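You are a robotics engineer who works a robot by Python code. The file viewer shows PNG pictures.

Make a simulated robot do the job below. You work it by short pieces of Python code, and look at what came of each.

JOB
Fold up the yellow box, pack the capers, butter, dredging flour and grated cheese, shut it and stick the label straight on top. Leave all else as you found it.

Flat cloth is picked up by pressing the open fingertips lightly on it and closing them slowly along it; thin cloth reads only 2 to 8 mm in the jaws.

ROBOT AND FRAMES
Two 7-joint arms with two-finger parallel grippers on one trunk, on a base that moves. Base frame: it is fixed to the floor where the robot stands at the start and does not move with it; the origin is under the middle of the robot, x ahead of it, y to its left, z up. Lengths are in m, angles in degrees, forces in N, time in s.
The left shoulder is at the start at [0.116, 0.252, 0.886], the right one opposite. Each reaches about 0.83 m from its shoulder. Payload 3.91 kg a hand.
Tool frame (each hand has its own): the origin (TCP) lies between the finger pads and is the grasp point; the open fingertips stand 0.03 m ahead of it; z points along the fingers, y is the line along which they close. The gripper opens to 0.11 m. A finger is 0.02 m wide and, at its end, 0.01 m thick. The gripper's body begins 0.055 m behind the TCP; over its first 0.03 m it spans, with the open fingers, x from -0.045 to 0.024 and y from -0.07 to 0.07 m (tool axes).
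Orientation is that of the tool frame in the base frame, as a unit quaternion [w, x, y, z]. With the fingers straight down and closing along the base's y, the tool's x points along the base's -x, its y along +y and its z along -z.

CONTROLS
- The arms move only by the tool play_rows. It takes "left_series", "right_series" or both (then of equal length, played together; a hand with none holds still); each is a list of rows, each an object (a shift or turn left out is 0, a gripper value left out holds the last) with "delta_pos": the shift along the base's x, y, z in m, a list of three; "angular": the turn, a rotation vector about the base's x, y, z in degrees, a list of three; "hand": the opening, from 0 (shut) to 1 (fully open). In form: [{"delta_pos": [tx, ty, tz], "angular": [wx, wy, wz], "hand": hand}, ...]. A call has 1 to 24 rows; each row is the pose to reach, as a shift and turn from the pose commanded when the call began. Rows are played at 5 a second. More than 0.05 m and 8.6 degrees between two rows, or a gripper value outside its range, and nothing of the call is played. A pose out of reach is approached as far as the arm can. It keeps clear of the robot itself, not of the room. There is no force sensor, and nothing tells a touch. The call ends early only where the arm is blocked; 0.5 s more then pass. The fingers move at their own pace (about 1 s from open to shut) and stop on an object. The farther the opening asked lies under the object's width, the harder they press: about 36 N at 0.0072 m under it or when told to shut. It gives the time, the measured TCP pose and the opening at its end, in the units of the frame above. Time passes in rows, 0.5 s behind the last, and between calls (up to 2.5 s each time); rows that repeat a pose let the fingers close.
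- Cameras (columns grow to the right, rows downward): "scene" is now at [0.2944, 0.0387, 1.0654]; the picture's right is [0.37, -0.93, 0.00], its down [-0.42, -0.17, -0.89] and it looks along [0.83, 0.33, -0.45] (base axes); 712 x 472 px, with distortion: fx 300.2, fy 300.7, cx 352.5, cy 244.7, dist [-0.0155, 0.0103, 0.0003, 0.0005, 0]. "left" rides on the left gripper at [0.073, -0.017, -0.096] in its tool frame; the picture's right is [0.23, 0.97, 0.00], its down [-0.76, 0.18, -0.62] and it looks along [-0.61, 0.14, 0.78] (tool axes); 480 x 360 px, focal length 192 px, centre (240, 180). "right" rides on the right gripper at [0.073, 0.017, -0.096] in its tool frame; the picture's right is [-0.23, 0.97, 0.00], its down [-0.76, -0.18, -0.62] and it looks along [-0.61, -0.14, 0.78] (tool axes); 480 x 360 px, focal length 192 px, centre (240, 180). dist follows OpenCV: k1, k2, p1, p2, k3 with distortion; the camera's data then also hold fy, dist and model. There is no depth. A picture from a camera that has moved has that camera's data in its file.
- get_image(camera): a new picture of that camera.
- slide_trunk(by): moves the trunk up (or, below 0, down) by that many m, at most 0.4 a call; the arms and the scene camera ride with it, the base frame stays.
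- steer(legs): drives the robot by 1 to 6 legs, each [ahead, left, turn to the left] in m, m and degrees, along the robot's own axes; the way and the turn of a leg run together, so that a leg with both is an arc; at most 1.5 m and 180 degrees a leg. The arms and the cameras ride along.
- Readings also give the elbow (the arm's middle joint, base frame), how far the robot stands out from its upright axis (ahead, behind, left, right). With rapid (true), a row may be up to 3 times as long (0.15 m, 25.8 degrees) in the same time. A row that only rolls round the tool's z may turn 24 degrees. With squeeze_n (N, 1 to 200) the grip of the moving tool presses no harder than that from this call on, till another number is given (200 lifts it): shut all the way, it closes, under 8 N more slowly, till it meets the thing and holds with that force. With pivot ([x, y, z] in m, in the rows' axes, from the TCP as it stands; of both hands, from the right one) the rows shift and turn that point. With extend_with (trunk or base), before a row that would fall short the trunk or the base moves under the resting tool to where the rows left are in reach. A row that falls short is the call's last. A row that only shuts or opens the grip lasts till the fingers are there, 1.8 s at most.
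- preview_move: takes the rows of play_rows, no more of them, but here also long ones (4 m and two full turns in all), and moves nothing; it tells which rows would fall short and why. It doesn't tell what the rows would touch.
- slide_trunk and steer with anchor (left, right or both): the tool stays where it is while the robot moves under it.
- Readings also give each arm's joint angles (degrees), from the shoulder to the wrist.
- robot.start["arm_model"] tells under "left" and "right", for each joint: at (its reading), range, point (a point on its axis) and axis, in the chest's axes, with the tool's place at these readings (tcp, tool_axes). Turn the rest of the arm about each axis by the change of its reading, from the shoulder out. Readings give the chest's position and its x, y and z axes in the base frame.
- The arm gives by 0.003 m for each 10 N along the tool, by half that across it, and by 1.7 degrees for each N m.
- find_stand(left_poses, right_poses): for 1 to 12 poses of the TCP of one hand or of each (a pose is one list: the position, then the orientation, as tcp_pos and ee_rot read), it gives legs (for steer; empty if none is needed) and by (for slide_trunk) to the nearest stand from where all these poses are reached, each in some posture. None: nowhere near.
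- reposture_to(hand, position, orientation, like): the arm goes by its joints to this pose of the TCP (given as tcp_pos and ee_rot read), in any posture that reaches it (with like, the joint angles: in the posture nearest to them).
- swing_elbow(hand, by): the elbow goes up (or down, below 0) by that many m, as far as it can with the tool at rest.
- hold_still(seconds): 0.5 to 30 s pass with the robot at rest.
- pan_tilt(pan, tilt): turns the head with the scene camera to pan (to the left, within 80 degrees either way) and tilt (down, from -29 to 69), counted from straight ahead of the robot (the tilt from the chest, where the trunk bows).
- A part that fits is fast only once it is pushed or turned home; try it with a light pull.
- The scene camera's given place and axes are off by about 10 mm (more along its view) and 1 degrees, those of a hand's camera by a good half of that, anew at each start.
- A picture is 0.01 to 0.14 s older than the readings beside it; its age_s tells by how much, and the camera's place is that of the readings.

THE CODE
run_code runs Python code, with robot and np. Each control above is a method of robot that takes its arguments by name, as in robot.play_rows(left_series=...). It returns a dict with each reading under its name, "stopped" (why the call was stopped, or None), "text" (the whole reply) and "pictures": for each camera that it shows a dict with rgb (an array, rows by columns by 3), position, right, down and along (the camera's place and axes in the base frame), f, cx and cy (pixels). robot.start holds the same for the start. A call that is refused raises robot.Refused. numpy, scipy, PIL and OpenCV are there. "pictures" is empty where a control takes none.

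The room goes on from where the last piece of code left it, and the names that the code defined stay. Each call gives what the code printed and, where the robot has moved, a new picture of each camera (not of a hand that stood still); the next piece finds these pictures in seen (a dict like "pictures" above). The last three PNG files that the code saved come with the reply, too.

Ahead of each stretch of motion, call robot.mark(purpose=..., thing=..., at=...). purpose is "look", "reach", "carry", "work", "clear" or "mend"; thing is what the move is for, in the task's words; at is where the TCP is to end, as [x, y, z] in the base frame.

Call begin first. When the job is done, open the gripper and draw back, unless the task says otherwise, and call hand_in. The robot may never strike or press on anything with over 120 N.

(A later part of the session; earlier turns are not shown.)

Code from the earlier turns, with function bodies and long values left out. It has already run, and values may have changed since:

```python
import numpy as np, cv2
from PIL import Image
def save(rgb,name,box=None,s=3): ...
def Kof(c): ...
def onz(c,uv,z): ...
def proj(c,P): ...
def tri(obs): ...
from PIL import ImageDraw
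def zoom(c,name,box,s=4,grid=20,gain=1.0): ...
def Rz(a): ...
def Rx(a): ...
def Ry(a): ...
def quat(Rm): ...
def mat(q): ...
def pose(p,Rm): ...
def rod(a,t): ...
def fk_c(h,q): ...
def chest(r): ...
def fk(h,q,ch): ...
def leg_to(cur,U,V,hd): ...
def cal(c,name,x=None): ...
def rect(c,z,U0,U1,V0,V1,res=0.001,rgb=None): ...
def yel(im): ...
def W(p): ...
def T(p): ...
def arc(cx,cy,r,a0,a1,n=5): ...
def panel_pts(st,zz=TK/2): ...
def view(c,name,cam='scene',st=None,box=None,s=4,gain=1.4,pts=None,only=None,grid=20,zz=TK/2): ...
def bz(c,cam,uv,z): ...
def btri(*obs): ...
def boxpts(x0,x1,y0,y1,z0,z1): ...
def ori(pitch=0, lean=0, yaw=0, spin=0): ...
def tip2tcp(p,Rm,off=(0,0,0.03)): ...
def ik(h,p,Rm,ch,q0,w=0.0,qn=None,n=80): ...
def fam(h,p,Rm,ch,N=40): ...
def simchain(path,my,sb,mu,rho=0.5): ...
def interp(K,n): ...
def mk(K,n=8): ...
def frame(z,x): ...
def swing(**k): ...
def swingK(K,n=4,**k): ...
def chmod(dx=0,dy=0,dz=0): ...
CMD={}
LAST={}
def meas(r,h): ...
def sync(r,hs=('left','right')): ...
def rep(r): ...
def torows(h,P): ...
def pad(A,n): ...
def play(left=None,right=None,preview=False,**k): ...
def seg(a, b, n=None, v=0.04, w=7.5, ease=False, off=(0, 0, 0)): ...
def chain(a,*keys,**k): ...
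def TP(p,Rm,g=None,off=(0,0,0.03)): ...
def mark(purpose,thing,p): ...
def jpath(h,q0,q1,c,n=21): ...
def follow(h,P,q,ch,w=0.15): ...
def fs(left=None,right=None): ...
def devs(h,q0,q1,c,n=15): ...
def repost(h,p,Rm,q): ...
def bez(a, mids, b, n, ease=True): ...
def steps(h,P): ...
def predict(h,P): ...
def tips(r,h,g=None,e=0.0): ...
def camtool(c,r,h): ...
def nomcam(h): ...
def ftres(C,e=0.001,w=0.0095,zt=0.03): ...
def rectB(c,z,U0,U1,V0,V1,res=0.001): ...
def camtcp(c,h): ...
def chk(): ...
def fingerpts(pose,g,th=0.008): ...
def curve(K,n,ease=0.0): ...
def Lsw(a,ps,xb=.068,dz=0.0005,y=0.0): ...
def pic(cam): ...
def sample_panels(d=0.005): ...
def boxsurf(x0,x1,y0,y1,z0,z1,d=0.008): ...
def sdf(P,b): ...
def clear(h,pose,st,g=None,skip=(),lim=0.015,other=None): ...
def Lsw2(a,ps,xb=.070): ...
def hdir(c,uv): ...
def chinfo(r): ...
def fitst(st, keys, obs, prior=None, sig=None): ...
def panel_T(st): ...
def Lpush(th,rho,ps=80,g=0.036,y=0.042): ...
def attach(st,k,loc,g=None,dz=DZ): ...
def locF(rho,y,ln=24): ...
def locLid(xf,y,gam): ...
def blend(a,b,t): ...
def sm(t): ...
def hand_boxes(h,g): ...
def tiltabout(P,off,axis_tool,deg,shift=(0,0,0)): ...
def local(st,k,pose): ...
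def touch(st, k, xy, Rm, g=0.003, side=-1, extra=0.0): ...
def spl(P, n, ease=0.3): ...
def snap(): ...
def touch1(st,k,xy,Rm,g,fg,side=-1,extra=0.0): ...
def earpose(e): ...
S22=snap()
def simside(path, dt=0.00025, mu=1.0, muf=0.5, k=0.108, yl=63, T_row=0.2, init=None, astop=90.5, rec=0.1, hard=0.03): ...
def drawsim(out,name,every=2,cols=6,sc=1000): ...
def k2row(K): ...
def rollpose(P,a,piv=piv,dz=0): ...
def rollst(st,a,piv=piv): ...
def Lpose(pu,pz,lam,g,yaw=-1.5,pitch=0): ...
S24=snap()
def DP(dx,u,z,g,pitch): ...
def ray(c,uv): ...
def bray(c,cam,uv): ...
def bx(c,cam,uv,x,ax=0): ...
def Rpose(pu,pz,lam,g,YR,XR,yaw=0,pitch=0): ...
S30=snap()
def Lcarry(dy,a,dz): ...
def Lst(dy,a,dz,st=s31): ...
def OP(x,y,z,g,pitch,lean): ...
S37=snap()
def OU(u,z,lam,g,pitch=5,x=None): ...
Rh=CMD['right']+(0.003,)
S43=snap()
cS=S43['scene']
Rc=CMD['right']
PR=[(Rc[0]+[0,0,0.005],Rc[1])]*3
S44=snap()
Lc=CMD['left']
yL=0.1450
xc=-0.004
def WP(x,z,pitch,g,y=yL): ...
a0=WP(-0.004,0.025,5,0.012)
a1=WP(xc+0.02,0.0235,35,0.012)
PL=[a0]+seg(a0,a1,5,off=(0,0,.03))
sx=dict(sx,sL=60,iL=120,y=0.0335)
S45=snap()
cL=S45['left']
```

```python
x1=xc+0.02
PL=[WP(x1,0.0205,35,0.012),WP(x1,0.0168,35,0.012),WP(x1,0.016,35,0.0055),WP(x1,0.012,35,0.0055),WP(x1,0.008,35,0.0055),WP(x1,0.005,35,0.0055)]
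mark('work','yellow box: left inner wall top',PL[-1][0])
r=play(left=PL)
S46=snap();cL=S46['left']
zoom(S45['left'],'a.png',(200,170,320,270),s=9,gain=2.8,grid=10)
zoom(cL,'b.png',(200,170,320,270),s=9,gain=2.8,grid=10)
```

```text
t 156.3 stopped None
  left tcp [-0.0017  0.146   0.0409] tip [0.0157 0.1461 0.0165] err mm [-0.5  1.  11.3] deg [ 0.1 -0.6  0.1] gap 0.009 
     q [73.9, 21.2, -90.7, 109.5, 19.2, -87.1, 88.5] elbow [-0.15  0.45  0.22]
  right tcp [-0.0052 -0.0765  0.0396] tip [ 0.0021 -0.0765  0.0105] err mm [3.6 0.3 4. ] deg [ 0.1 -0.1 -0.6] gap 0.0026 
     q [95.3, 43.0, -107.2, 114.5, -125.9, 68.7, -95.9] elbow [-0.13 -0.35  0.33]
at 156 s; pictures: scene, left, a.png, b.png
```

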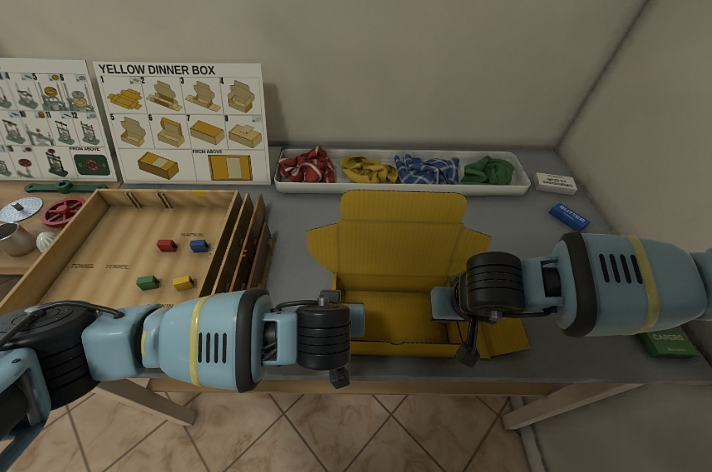

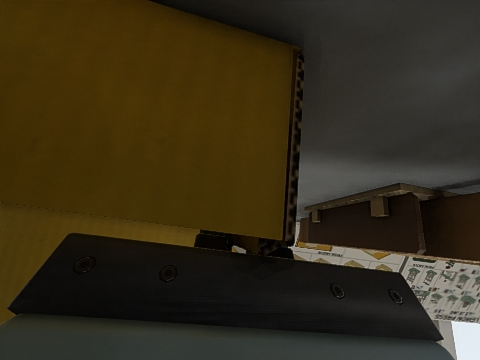

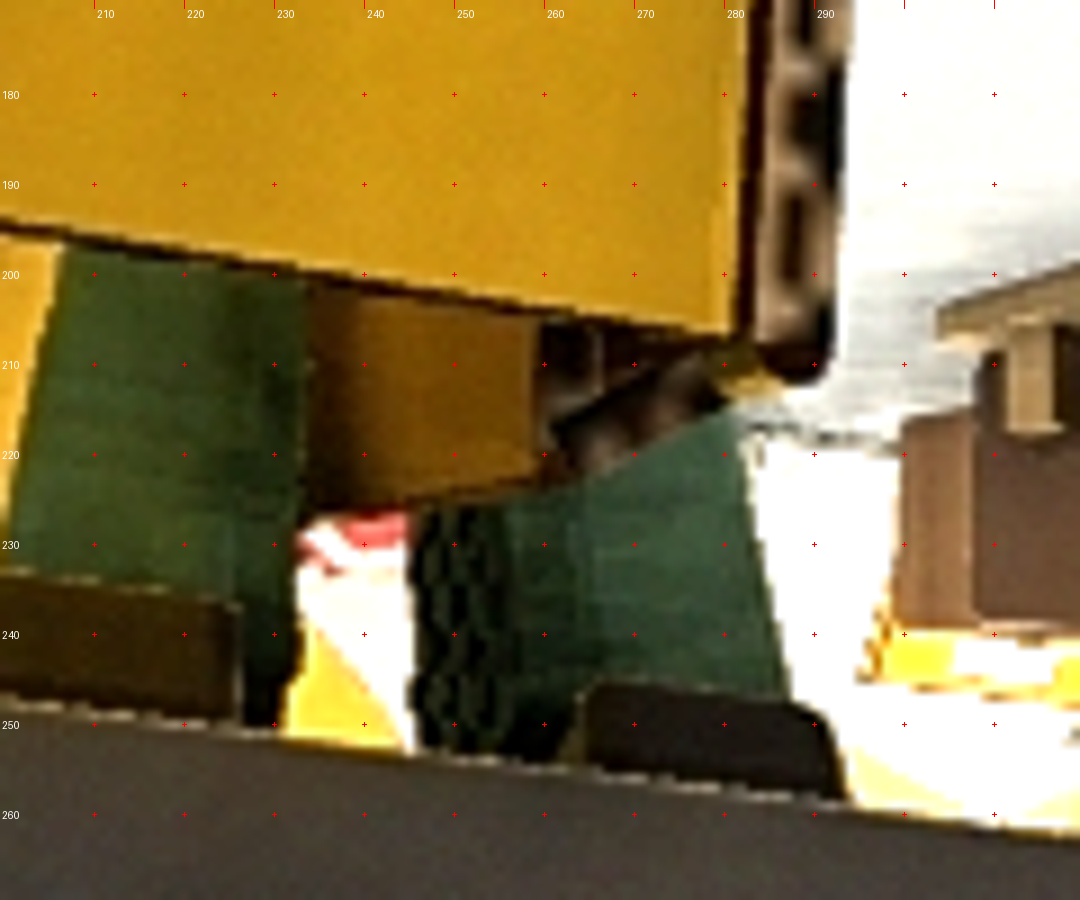

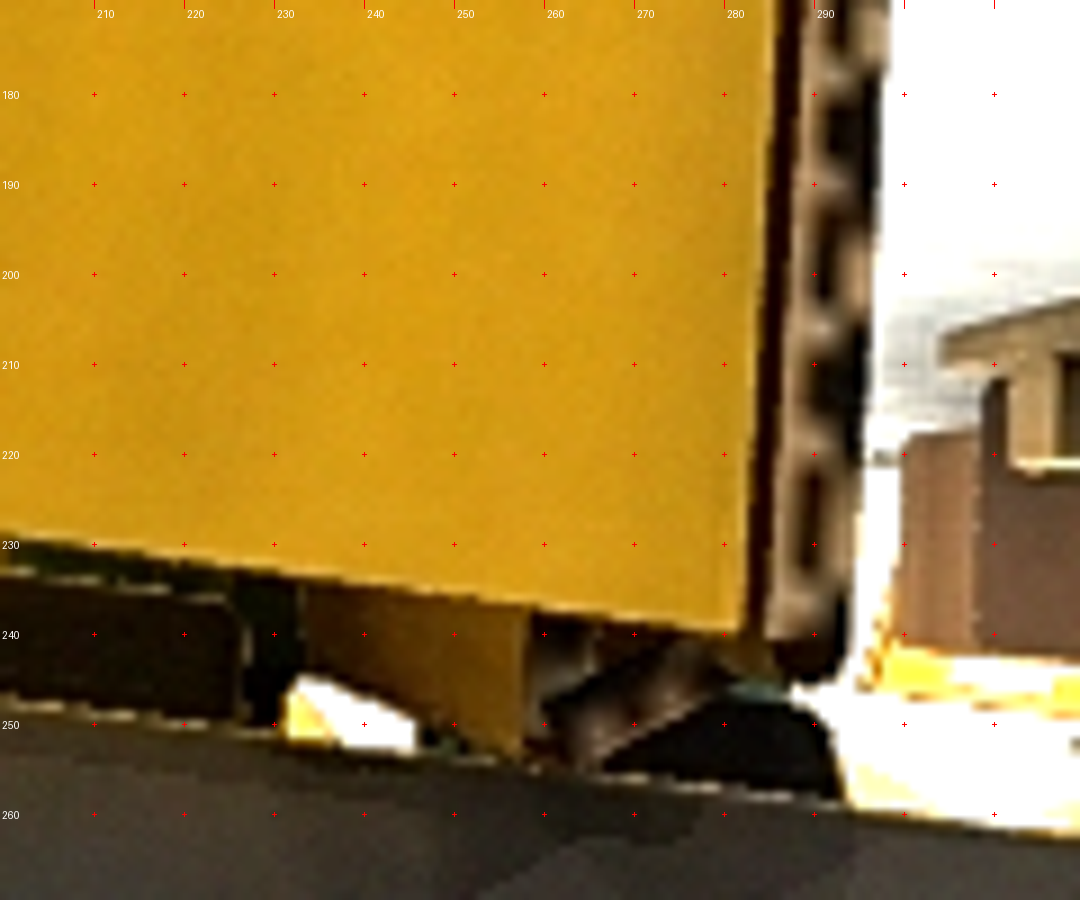

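```python
for S,pts in ((S45,[(259.5,223),(281,213.5),(288,211.5),(292,209),(281,206.5),(299,43)]),(S46,[(258.5,255),(280,247),(288,245.3),(293.5,243),(282,239.5)])):
    c=S['left'];print(T(cal(c,'left')['position']).round(4))
    for uv,x in zip(pts,(-0.0692,-0.0692,-0.0722,-0.0722,-0.073,-0.0722)): print(uv,bx(c,'left',uv,x).round(4))
pl=meas(LAST['r'],'left');print('rail edge',(pl[0]+pl[1]@[0.024,0,-0.055]).round(4))
# rail edge as seen
o,d=bray(S46['left'],'left',(240,252.5));ol=pl[1].T@(o-pl[0]);dl=pl[1].T@d;print('rail edge in tool',(ol+dl*(-0.055-ol[2])/dl[2]).round(4))
zoom(S24['left'],'a.png',(170,70,230,215),s=7,gain=2.4,grid=10)
c=S24['left']
for uv in [(196,131),(199.5,133),(203,135),(207,139),(197,143),(193,194),(196,196),(200,193),(189.5,198)]: print(uv,bz(c,'left',uv,0.0755).round(4))
```

```text
[-0.1211  0.126   0.0772]
(259.5, 223) [-0.0692  0.1406  0.0723]
(281, 213.5) [-0.0692  0.1466  0.0689]
(288, 211.5) [-0.0722  0.1474  0.0685]
(292, 209) [-0.0722  0.1485  0.0677]
(281, 206.5) [-0.073   0.145   0.0676]
(299, 43) [-0.0722  0.1486  0.0065]
[-0.1178  0.1263  0.0697]
(258.5, 255) [-0.0692  0.1407  0.0734]
(280, 247) [-0.0692  0.1461  0.0709]
(288, 245.3) [-0.0722  0.1469  0.0702]
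(293.5, 243) [-0.0722  0.1482  0.0695]
(282, 239.5) [-0.073   0.1449  0.0691]
rail edge [-0.0533  0.1459  0.0717]
rail edge in tool [ 0.0184 -0.0059 -0.055 ]
(196, 131) [-0.0565  0.1834  0.0755]
(199.5, 133) [-0.0563  0.1847  0.0755]
(203, 135) [-0.0562  0.186   0.0755]
(207, 139) [-0.0554  0.1875  0.0755]
(197, 143) [-0.0527  0.1841  0.0755]
(193, 194) [-0.0306  0.184   0.0755]
(196, 196) [-0.0304  0.1854  0.0755]
(200, 193) [-0.0329  0.187   0.0755]
(189.5, 198) [-0.0276  0.1825  0.0755]
at 156 s; pictures: a.png
```

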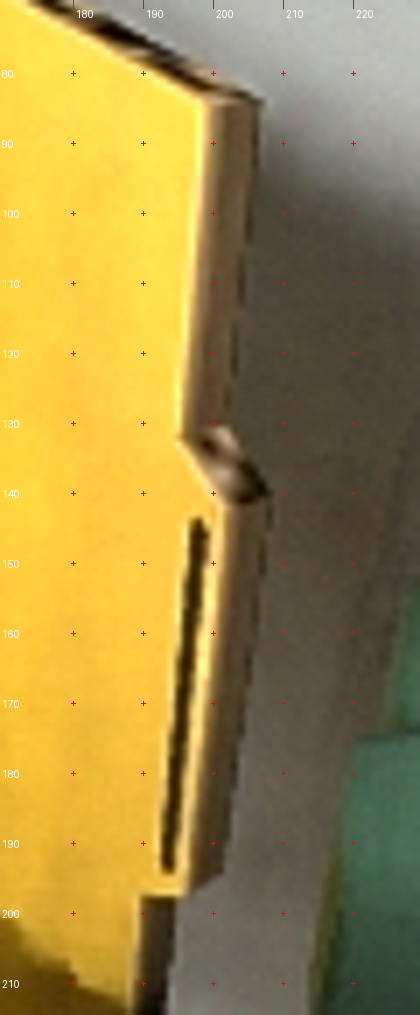

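```python
PL=[WP(x1,0.005,35.5,0.0085),WP(x1+0.001,0.0045,37,0.0085),WP(x1+0.002,0.004,38,0.0085)]
mark('work','yellow box: left inner wall top',PL[-1][0])
r=play(left=PL)
S47=snap();cL=S47['left']
zoom(cL,'a.png',(200,180,320,280),s=9,gain=2.8,grid=10)
view(S47['scene'],'b.png','scene',None,box=(300,255,400,325),s=10,gain=1.8,grid=10)
view(S46['scene'],'c.png','scene',None,box=(300,255,400,325),s=10,gain=1.8,grid=10)
```

```text
t 157.3 stopped None
  left tcp [-0.0014  0.1449  0.0409] tip [0.0166 0.145  0.017 ] err mm [-1.  -0.1 13.3] deg [-0.   0.9  0.2] gap 0.009 
     q [73.5, 21.3, -91.0, 109.7, 17.3, -87.1, 89.1] elbow [-0.15  0.45  0.22]
  right tcp [-0.0053 -0.0764  0.0396] tip [ 0.002  -0.0765  0.0105] err mm [3.5 0.4 4. ] deg [ 0.1 -0.1 -0.6] gap 0.0026 
     q [95.3, 43.0, -107.2, 114.5, -125.8, 68.7, -95.9] elbow [-0.13 -0.35  0.33]
at 157 s; pictures: scene, a.png, b.png, c.png
```

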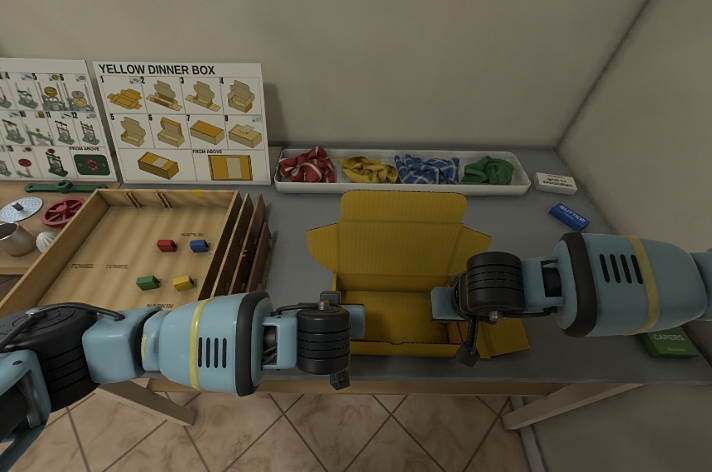

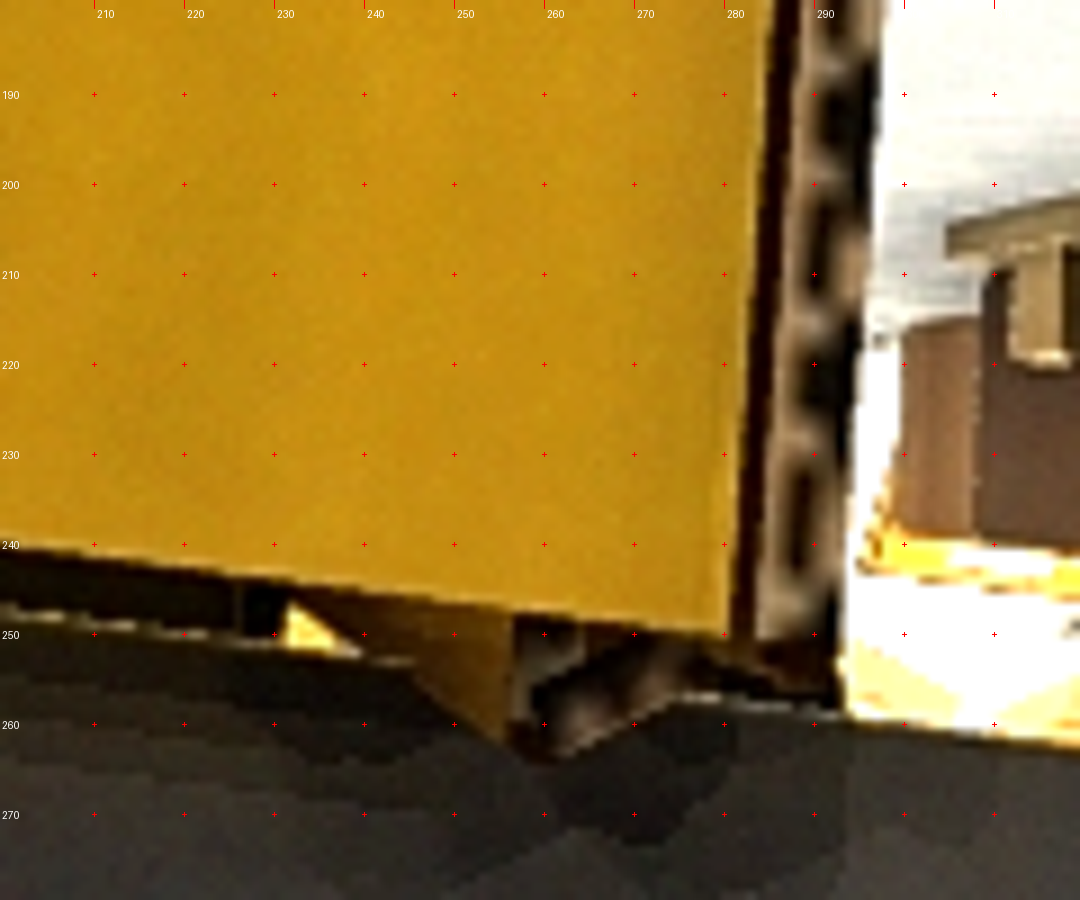

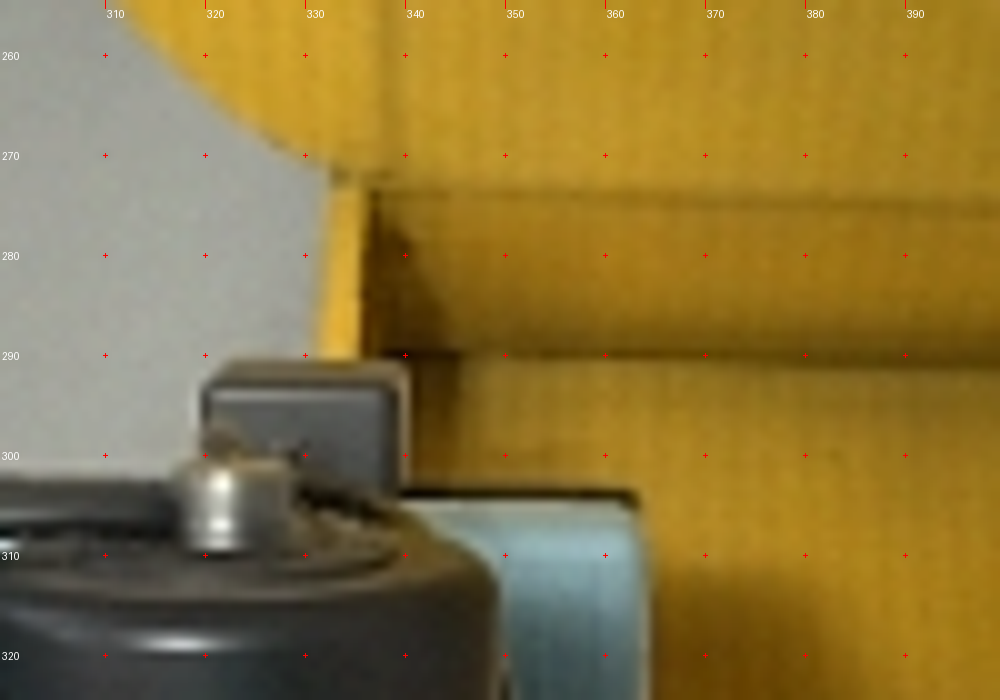

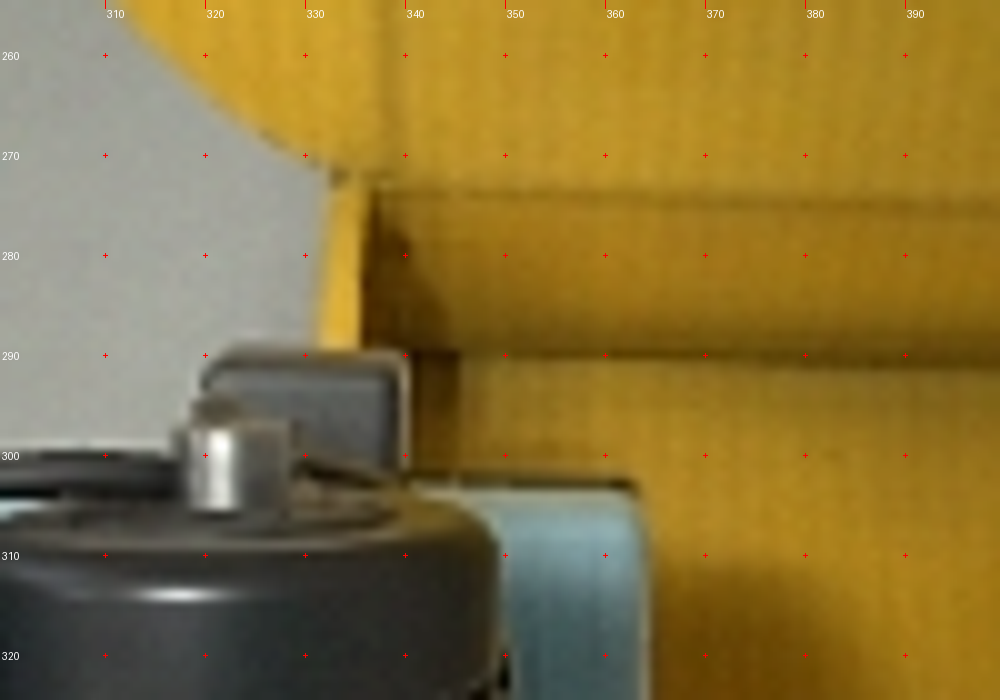

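```python
def WL(x,z,pitch,lean,g):
    p=WP(x,z,pitch,g);pv=np.array([0,yL,0.066]);Rm=Rx(-lean)
    return (pv+Rm@(p[0]-pv),Rm@p[1],g)
x2=x1+0.002
PL=[WL(x2,0.010,38,0,0.0085),WL(x2,0.0165,38,-1.5,0.0085),WL(x2,0.0165,38,-3,0.003),WL(x2,0.0165,38,-3,0.003),WL(x2,0.010,38,-3,0.003),WL(x2,0.005,38,-3,0.003),WL(x2,0.004,38,-2,0.008),WL(x2,0.004,38,-2,0.008)]
mark('work','yellow box: left inner wall top',PL[-1][0])
r=play(left=PL)
S48=snap();cL=S48['left']
zoom(cL,'a.png',(200,180,320,280),s=9,gain=2.8,grid=10)
```

```text
t 158.9 stopped None
  left tcp [-0.0025  0.1457  0.0386] tip [0.0156 0.1462 0.0147] err mm [-2.  -0.6 10.9] deg [-0.4  0.9 -0.4] gap 0.0102 
     q [74.1, 20.7, -92.1, 109.3, 17.4, -88.1, 88.9] elbow [-0.15  0.45  0.22]
  right tcp [-0.0052 -0.0764  0.0396] tip [ 0.0021 -0.0764  0.0105] err mm [3.6 0.4 4. ] deg [ 0.1 -0.1 -0.6] gap 0.0026 
     q [95.3, 43.0, -107.2, 114.4, -125.8, 68.6, -96.0] elbow [-0.13 -0.35  0.33]
at 159 s; pictures: scene, a.png
```

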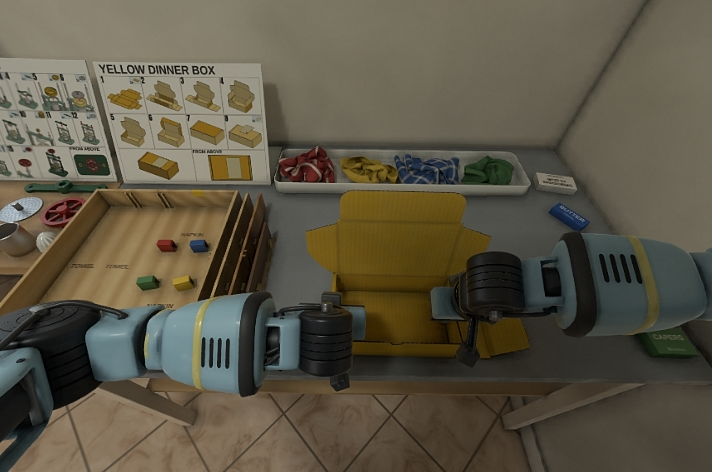

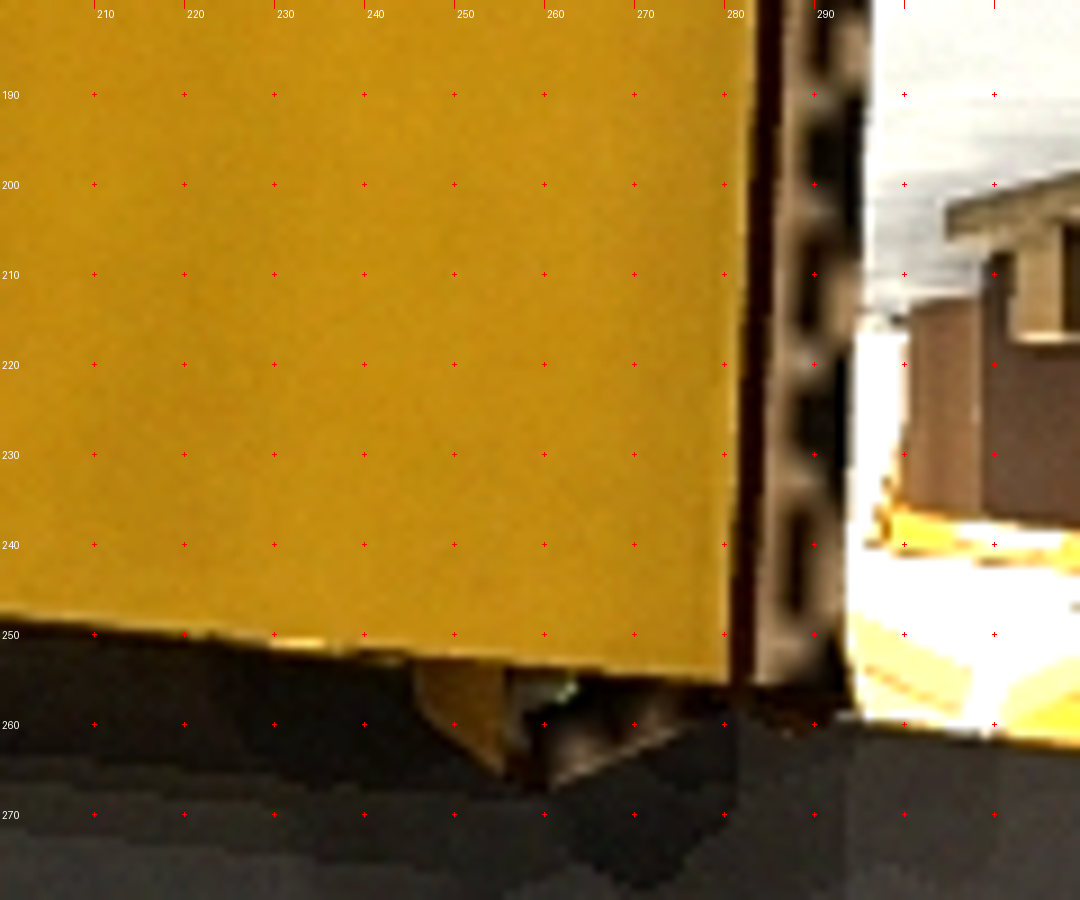

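```python
PL=[WL(x2,0.004,38,-1.5,0.0125),WL(x2,0.002,38,-1,0.0125),WL(x2,0.001,38,-1,0.0125)]
mark('work','yellow box: left inner wall top',PL[-1][0])
r=play(left=PL)
S49=snap();cL=S49['left']
zoom(cL,'a.png',(200,190,320,290),s=9,gain=2.8,grid=10)
```

```text
t 159.9 stopped None
  left tcp [-0.0027  0.1458  0.0381] tip [0.0151 0.146  0.0139] err mm [-2.2  0.1 13.5] deg [-0.3  1.7 -0.3] gap 0.0129 
     q [73.8, 21.0, -91.6, 109.2, 18.0, -87.2, 88.8] elbow [-0.15  0.45  0.22]
  right tcp [-0.0053 -0.0764  0.0396] tip [ 0.002  -0.0765  0.0105] err mm [3.5 0.4 4. ] deg [ 0.1 -0.1 -0.6] gap 0.0026 
     q [95.3, 43.0, -107.2, 114.5, -125.8, 68.6, -95.9] elbow [-0.13 -0.35  0.33]
at 160 s; pictures: scene, left, a.png
```

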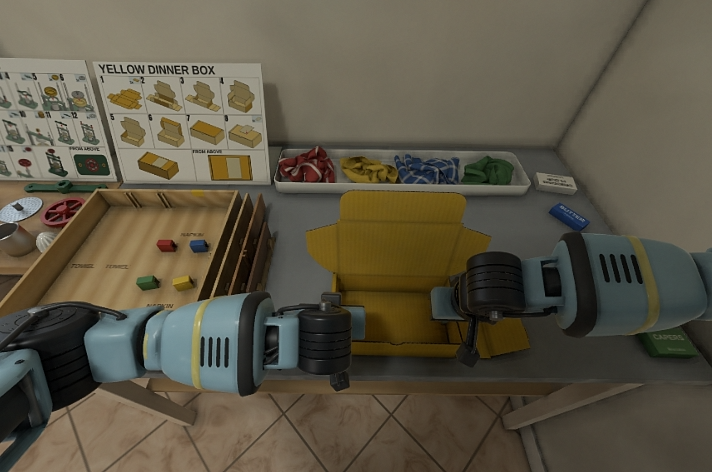

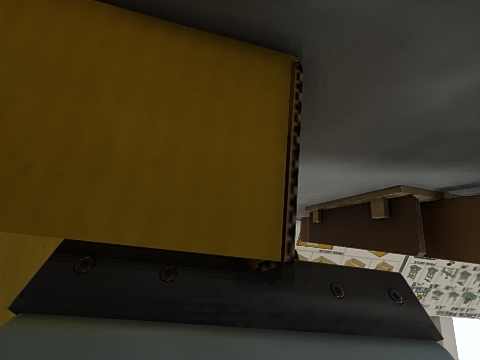

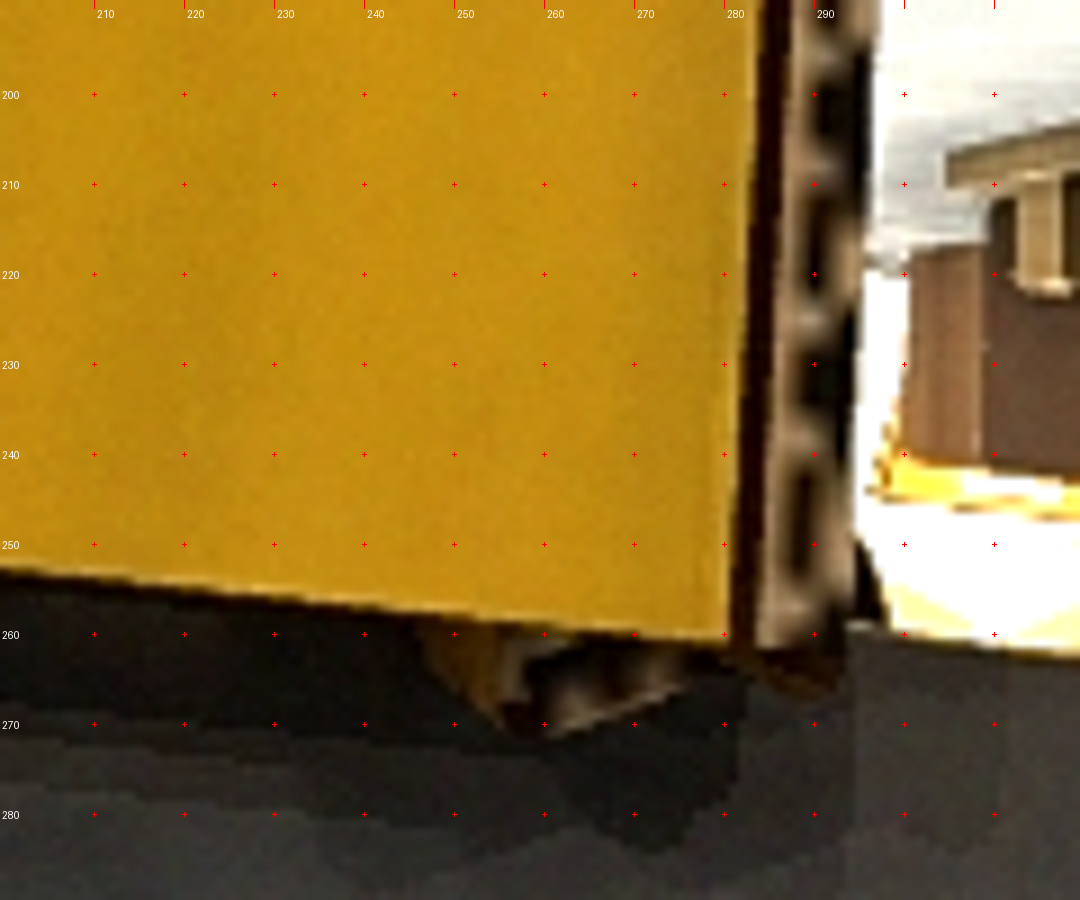

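```python
a0=WL(x2,0.012,38,-0.5,0.014);a1=WP(x2-0.002,0.022,35,0.024);a2=WP(xc+0.002,0.045,8,0.04,y=yL-0.004)
PL=[a0,a1]+seg(a1,a2,4,off=(0,0,.03))
print(steps('left',PL))
mark('clear','yellow box: left wall',PL[-1][0])
r=play(left=PL)
S50=snap();cL=S50['left']
zoom(cL,'a.png',(160,20,360,260),s=4.4,gain=2.4,grid=10)
view(S50['scene'],'b.png','scene',None,box=(270,200,550,380),s=4.2,gain=1.6)
```

```text
(np.float64(0.011), np.float64(6.8))
t 162.0 stopped None
  left tcp [-0.0069  0.1407  0.0711] tip [-0.0025  0.1411  0.0414] err mm [-0.7 -0.3 -3.6] deg [ 0.8 -0.5  0.2] gap 0.0403 
     q [78.0, 17.6, -78.8, 100.7, 52.9, -94.9, 76.2] elbow [-0.13  0.43  0.24]
  right tcp [-0.0049 -0.0762  0.0397] tip [ 0.0024 -0.0762  0.0106] err mm [3.9 0.6 4.1] deg [ 0.1  0.  -0.4] gap 0.0026 
     q [95.4, 43.0, -107.1, 114.9, -125.9, 68.9, -95.7] elbow [-0.14 -0.35  0.34]
at 162 s; pictures: scene, left, a.png, b.png
```

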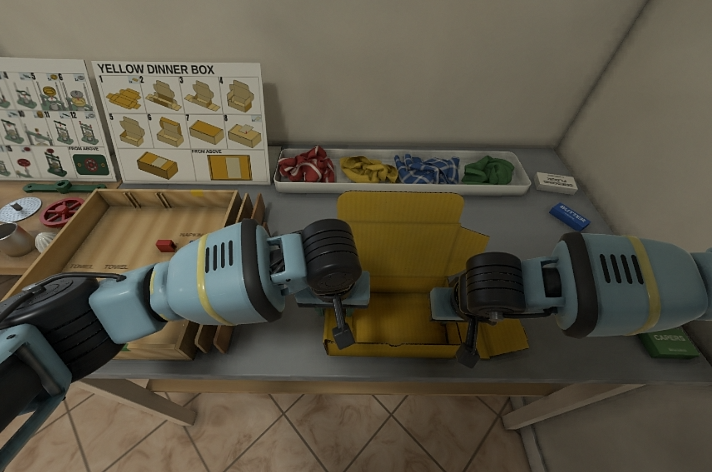

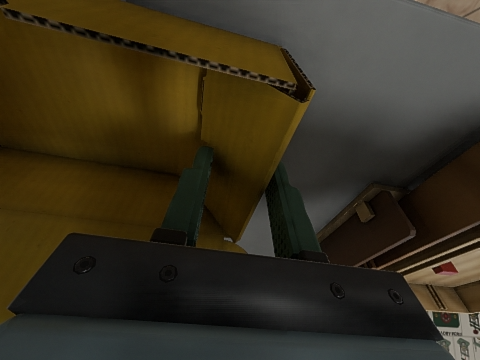

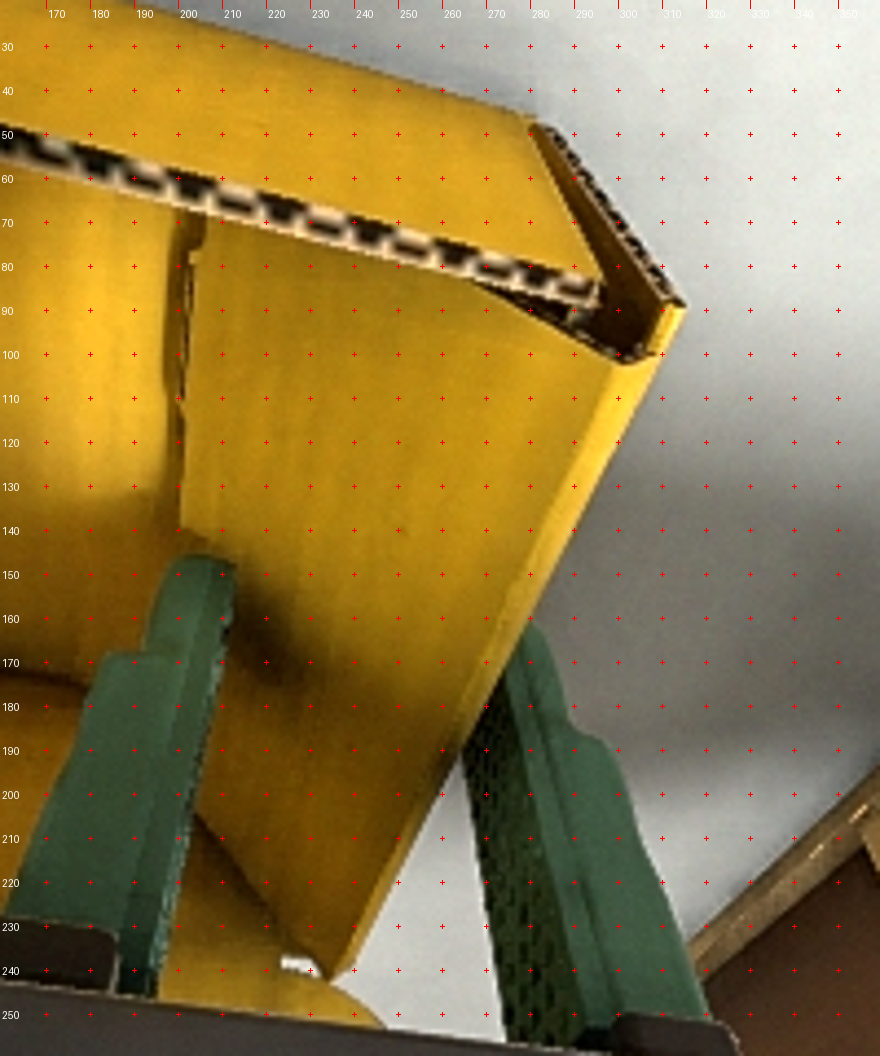

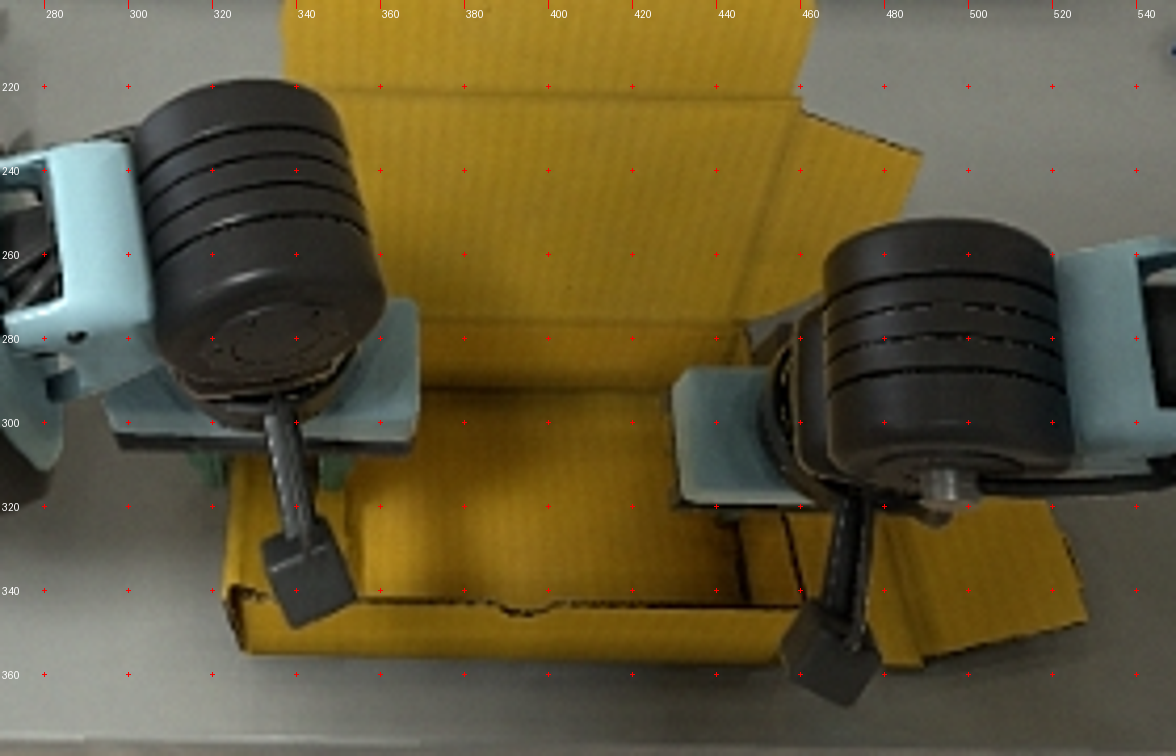

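```python
def enh(c,name,box,s,lo,hi,grid=5):
    a=c['rgb'].astype(float);g=(a[...,0]+a[...,1])/2;g=np.clip((g-lo)/(hi-lo),0,1)*255
    zoom(np.dstack([g]*3),name,box,s,grid=grid)
print(S44['left']['rgb'][110,232:252,0])
enh(S44['left'],'a.png',(225,88,265,150),18,10,60)
enh(S43['left'],'b.png',(225,88,265,150),18,10,60)
enh(S37['right'],'c.png',(215,92,255,140),18,10,70)
```

```text
[36 34 35 36 33 25 23 20 14 17 18 16 28 30 34 36 40 41 43 45]
at 162 s; pictures: a.png, b.png, c.png
```

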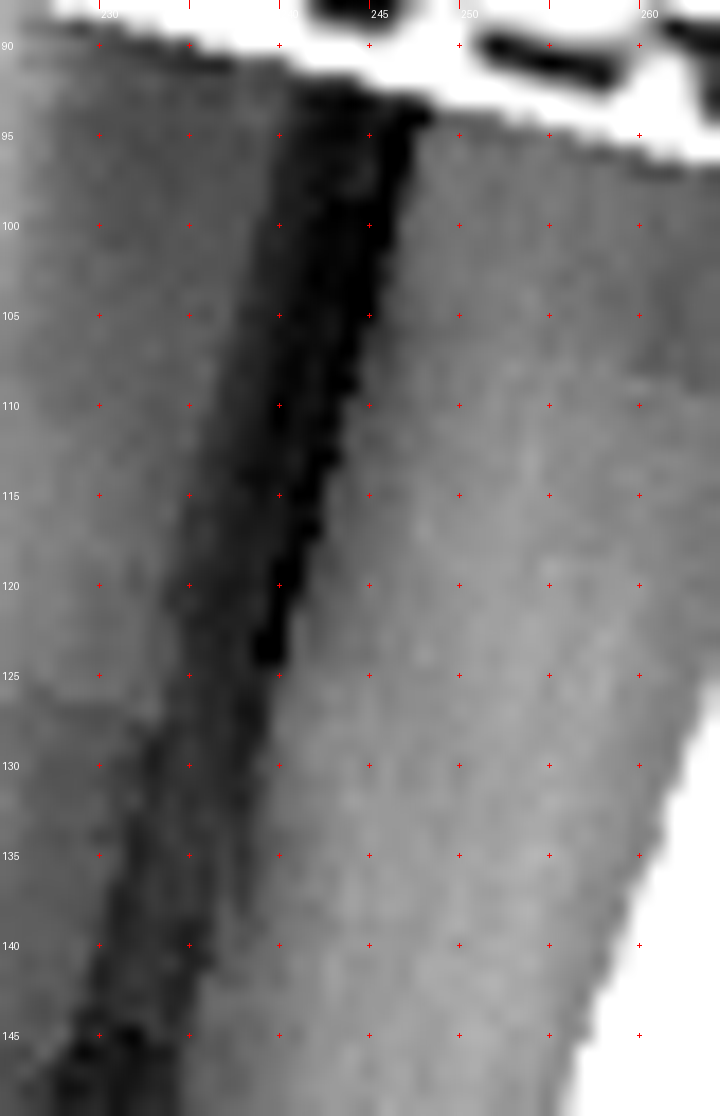

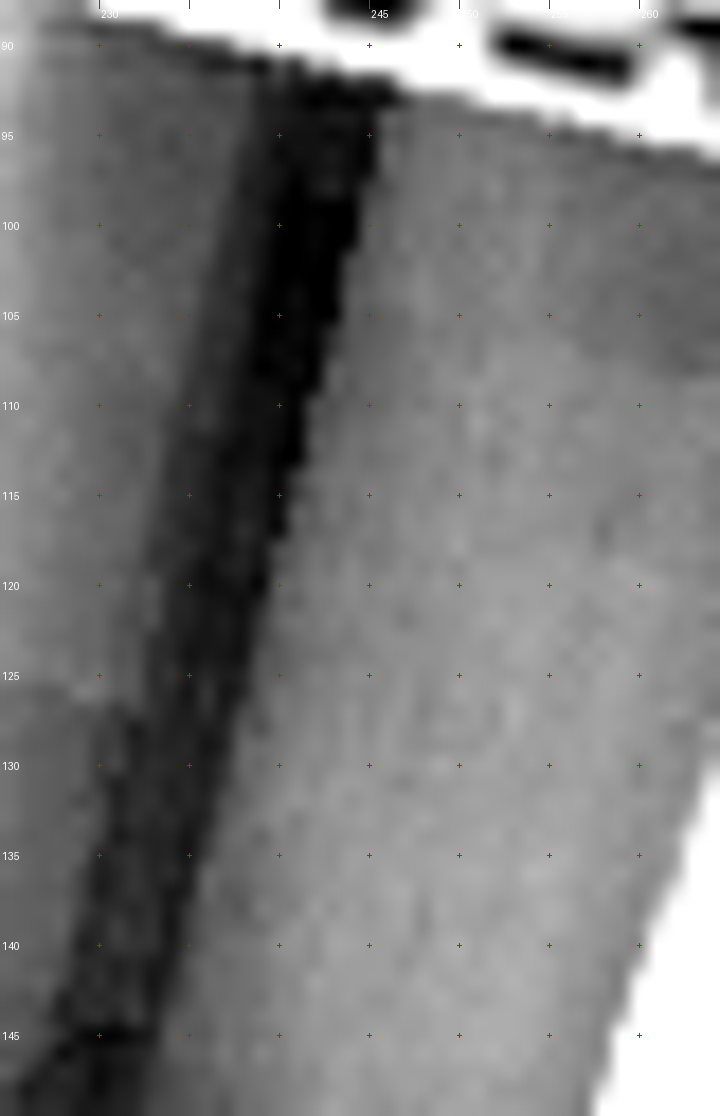

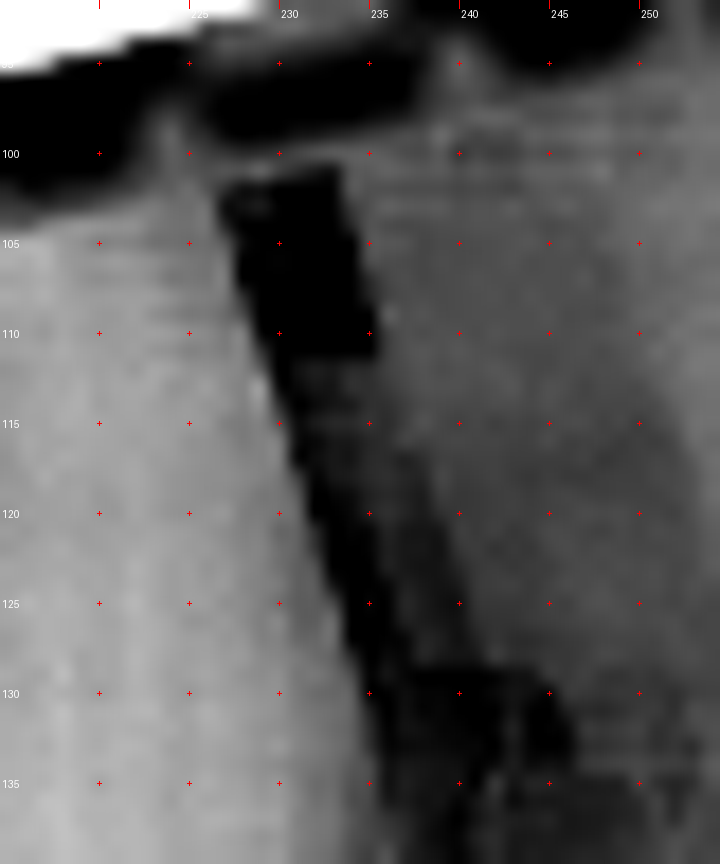

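```python
def rect(c,cam,z,xr,yr,s=4000):
    xs=np.arange(xr[1],xr[0],-1/s);ys=np.arange(yr[1],yr[0],-1/s)
    X,Y=np.meshgrid(xs,ys,indexing='ij');P=np.stack([X.ravel(),Y.ravel(),np.full(X.size,z)],1)
    uv=proj(cal(c,cam),W(P)).reshape(X.shape+(2,)).astype(np.float32)
    return cv2.remap(c['rgb'],uv[...,0],uv[...,1],cv2.INTER_CUBIC),xs,ys
def showrect(c,cam,z,xr,yr,name,s=4000,gain=2.0,step=0.01):
    im,xs,ys=rect(c,cam,z,xr,yr,s);im=Image.fromarray(np.clip(im*gain,0,255).astype(np.uint8));d=ImageDraw.Draw(im)
    for y in np.arange(np.ceil(yr[0]/step)*step,yr[1],step):
        X=(yr[1]-y)*s;d.line([(X,0),(X,10)],fill=(255,0,0));d.text((X+2,10),'%.0f'%(y*1000),fill=(255,255,255))
        for x in np.arange(np.ceil(xr[0]/step)*step,xr[1],step): Y=(xr[1]-x)*s;d.point([(X,Y),(X+1,Y),(X-1,Y),(X,Y+1),(X,Y-1)],fill=(255,0,0))
    for x in np.arange(np.ceil(xr[0]/step)*step,xr[1],step): d.text((2,(xr[1]-x)*s-5),'%.0f'%(x*1000),fill=(255,255,255))
    im.save(name)
showrect(S22['right'],'right',0.0038,(-0.09,0.07),(-0.325,-0.15),'a.png',s=6000)
showrect(S30['right'],'right',0.005,(-0.09,0.07),(-0.33,-0.155),'b.png',s=6000)
```

```text
(c, z, U0, U1, V0, V1, res=0.001)
at 162 s; pictures: a.png, b.png
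```

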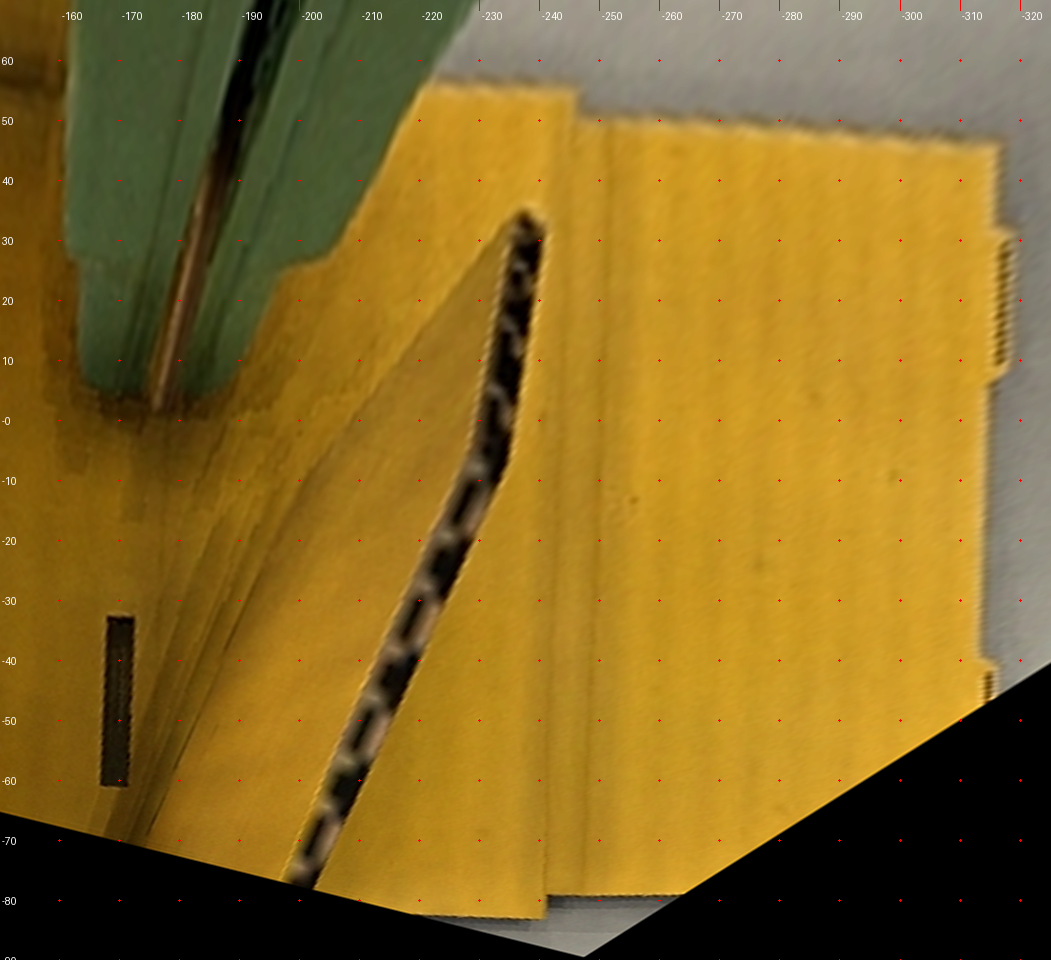

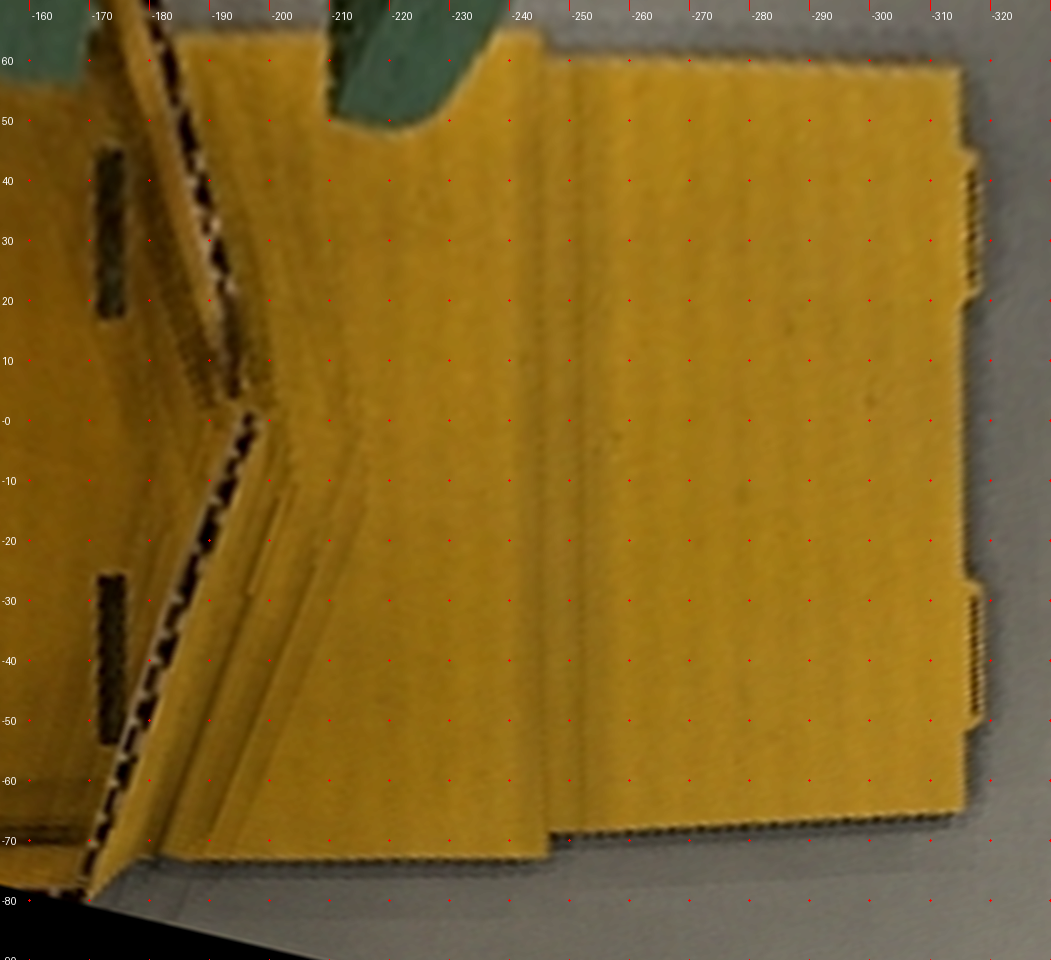

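```python
for S,a,b in ((S44,(274,56),(284,95)),(S50,(284.5,48),(296,84))):
    c=S['left'];print(bz(c,'left',a,0.001).round(4),bz(c,'left',b,0.068).round(4))
print(CMD['left'][0]+CMD['left'][1]@[0,0,.03])
```

```text
[-0.0724  0.1496  0.001 ] [-0.0732  0.1444  0.068 ]
[-0.0742  0.1526  0.001 ] [-0.0754  0.1467  0.068 ]
[-0.002  0.141  0.045]
at 162 s; pictures: none, as the robot has not moved
```

```python
PL=[WP(0.0,0.037,13,0.035,y=0.1385),WP(0.004,0.030,20,0.028,y=0.140),WP(0.009,0.026,27,0.020,y=0.143),WP(0.014,0.0245,33,0.014,y=0.146)]
yL=0.147
PL+=[WL(0.017,0.0235,37,-2,0.011)]
print(steps('left',PL))
mark('mend','yellow box: left inner wall',PL[-1][0])
r=play(left=PL)
r=play(left=[WL(0.017,0.0225,37,-3.2,0.0),WL(0.017,0.0225,37,-3.2,0.0)],squeeze_n=7)
S51=snap();cL=S51['left']
zoom(cL,'a.png',(200,170,320,270),s=9,gain=2.8,grid=10)
```

```text
(np.float64(0.009), np.float64(7.0))
t 163.4 stopped None
  left tcp [-0.0038  0.1462  0.0461] tip [0.0143 0.1472 0.0223] err mm [-2.8  0.6 -1.3] deg [ 0.2 -0.3  0.3] gap 0.0123 
     q [74.4, 20.3, -91.8, 110.1, 17.5, -90.5, 89.1] elbow [-0.15  0.45  0.22]
  right tcp [-0.0043 -0.0765  0.0392] tip [ 0.0029 -0.0766  0.0101] err mm [4.4 0.3 3.6] deg [-0.  -0.1 -0.6] gap 0.0026 
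     q [95.3, 43.0, -107.2, 114.6, -125.8, 68.7, -95.9] elbow [-0.13 -0.35  0.33]
t 163.9 stopped None
  left tcp [-0.0037  0.1465  0.0457] tip [0.0145 0.148  0.022 ] err mm [-2.7  0.4 -0.7] deg [ 0.1 -0.5  0.5] gap 0.0123 
     q [74.5, 19.8, -92.0, 109.8, 17.4, -91.4, 88.9] elbow [-0.15  0.44  0.22]
  right tcp [-0.0043 -0.0764  0.0392] tip [ 0.003  -0.0765  0.0101] err mm [4.4 0.4 3.6] deg [-0.  -0.1 -0.6] gap 0.0026 
     q [95.3, 43.0, -107.2, 114.7, -125.8, 68.8, -95.8] elbow [-0.13 -0.35  0.33]
at 164 s; pictures: scene, left, a.png
```

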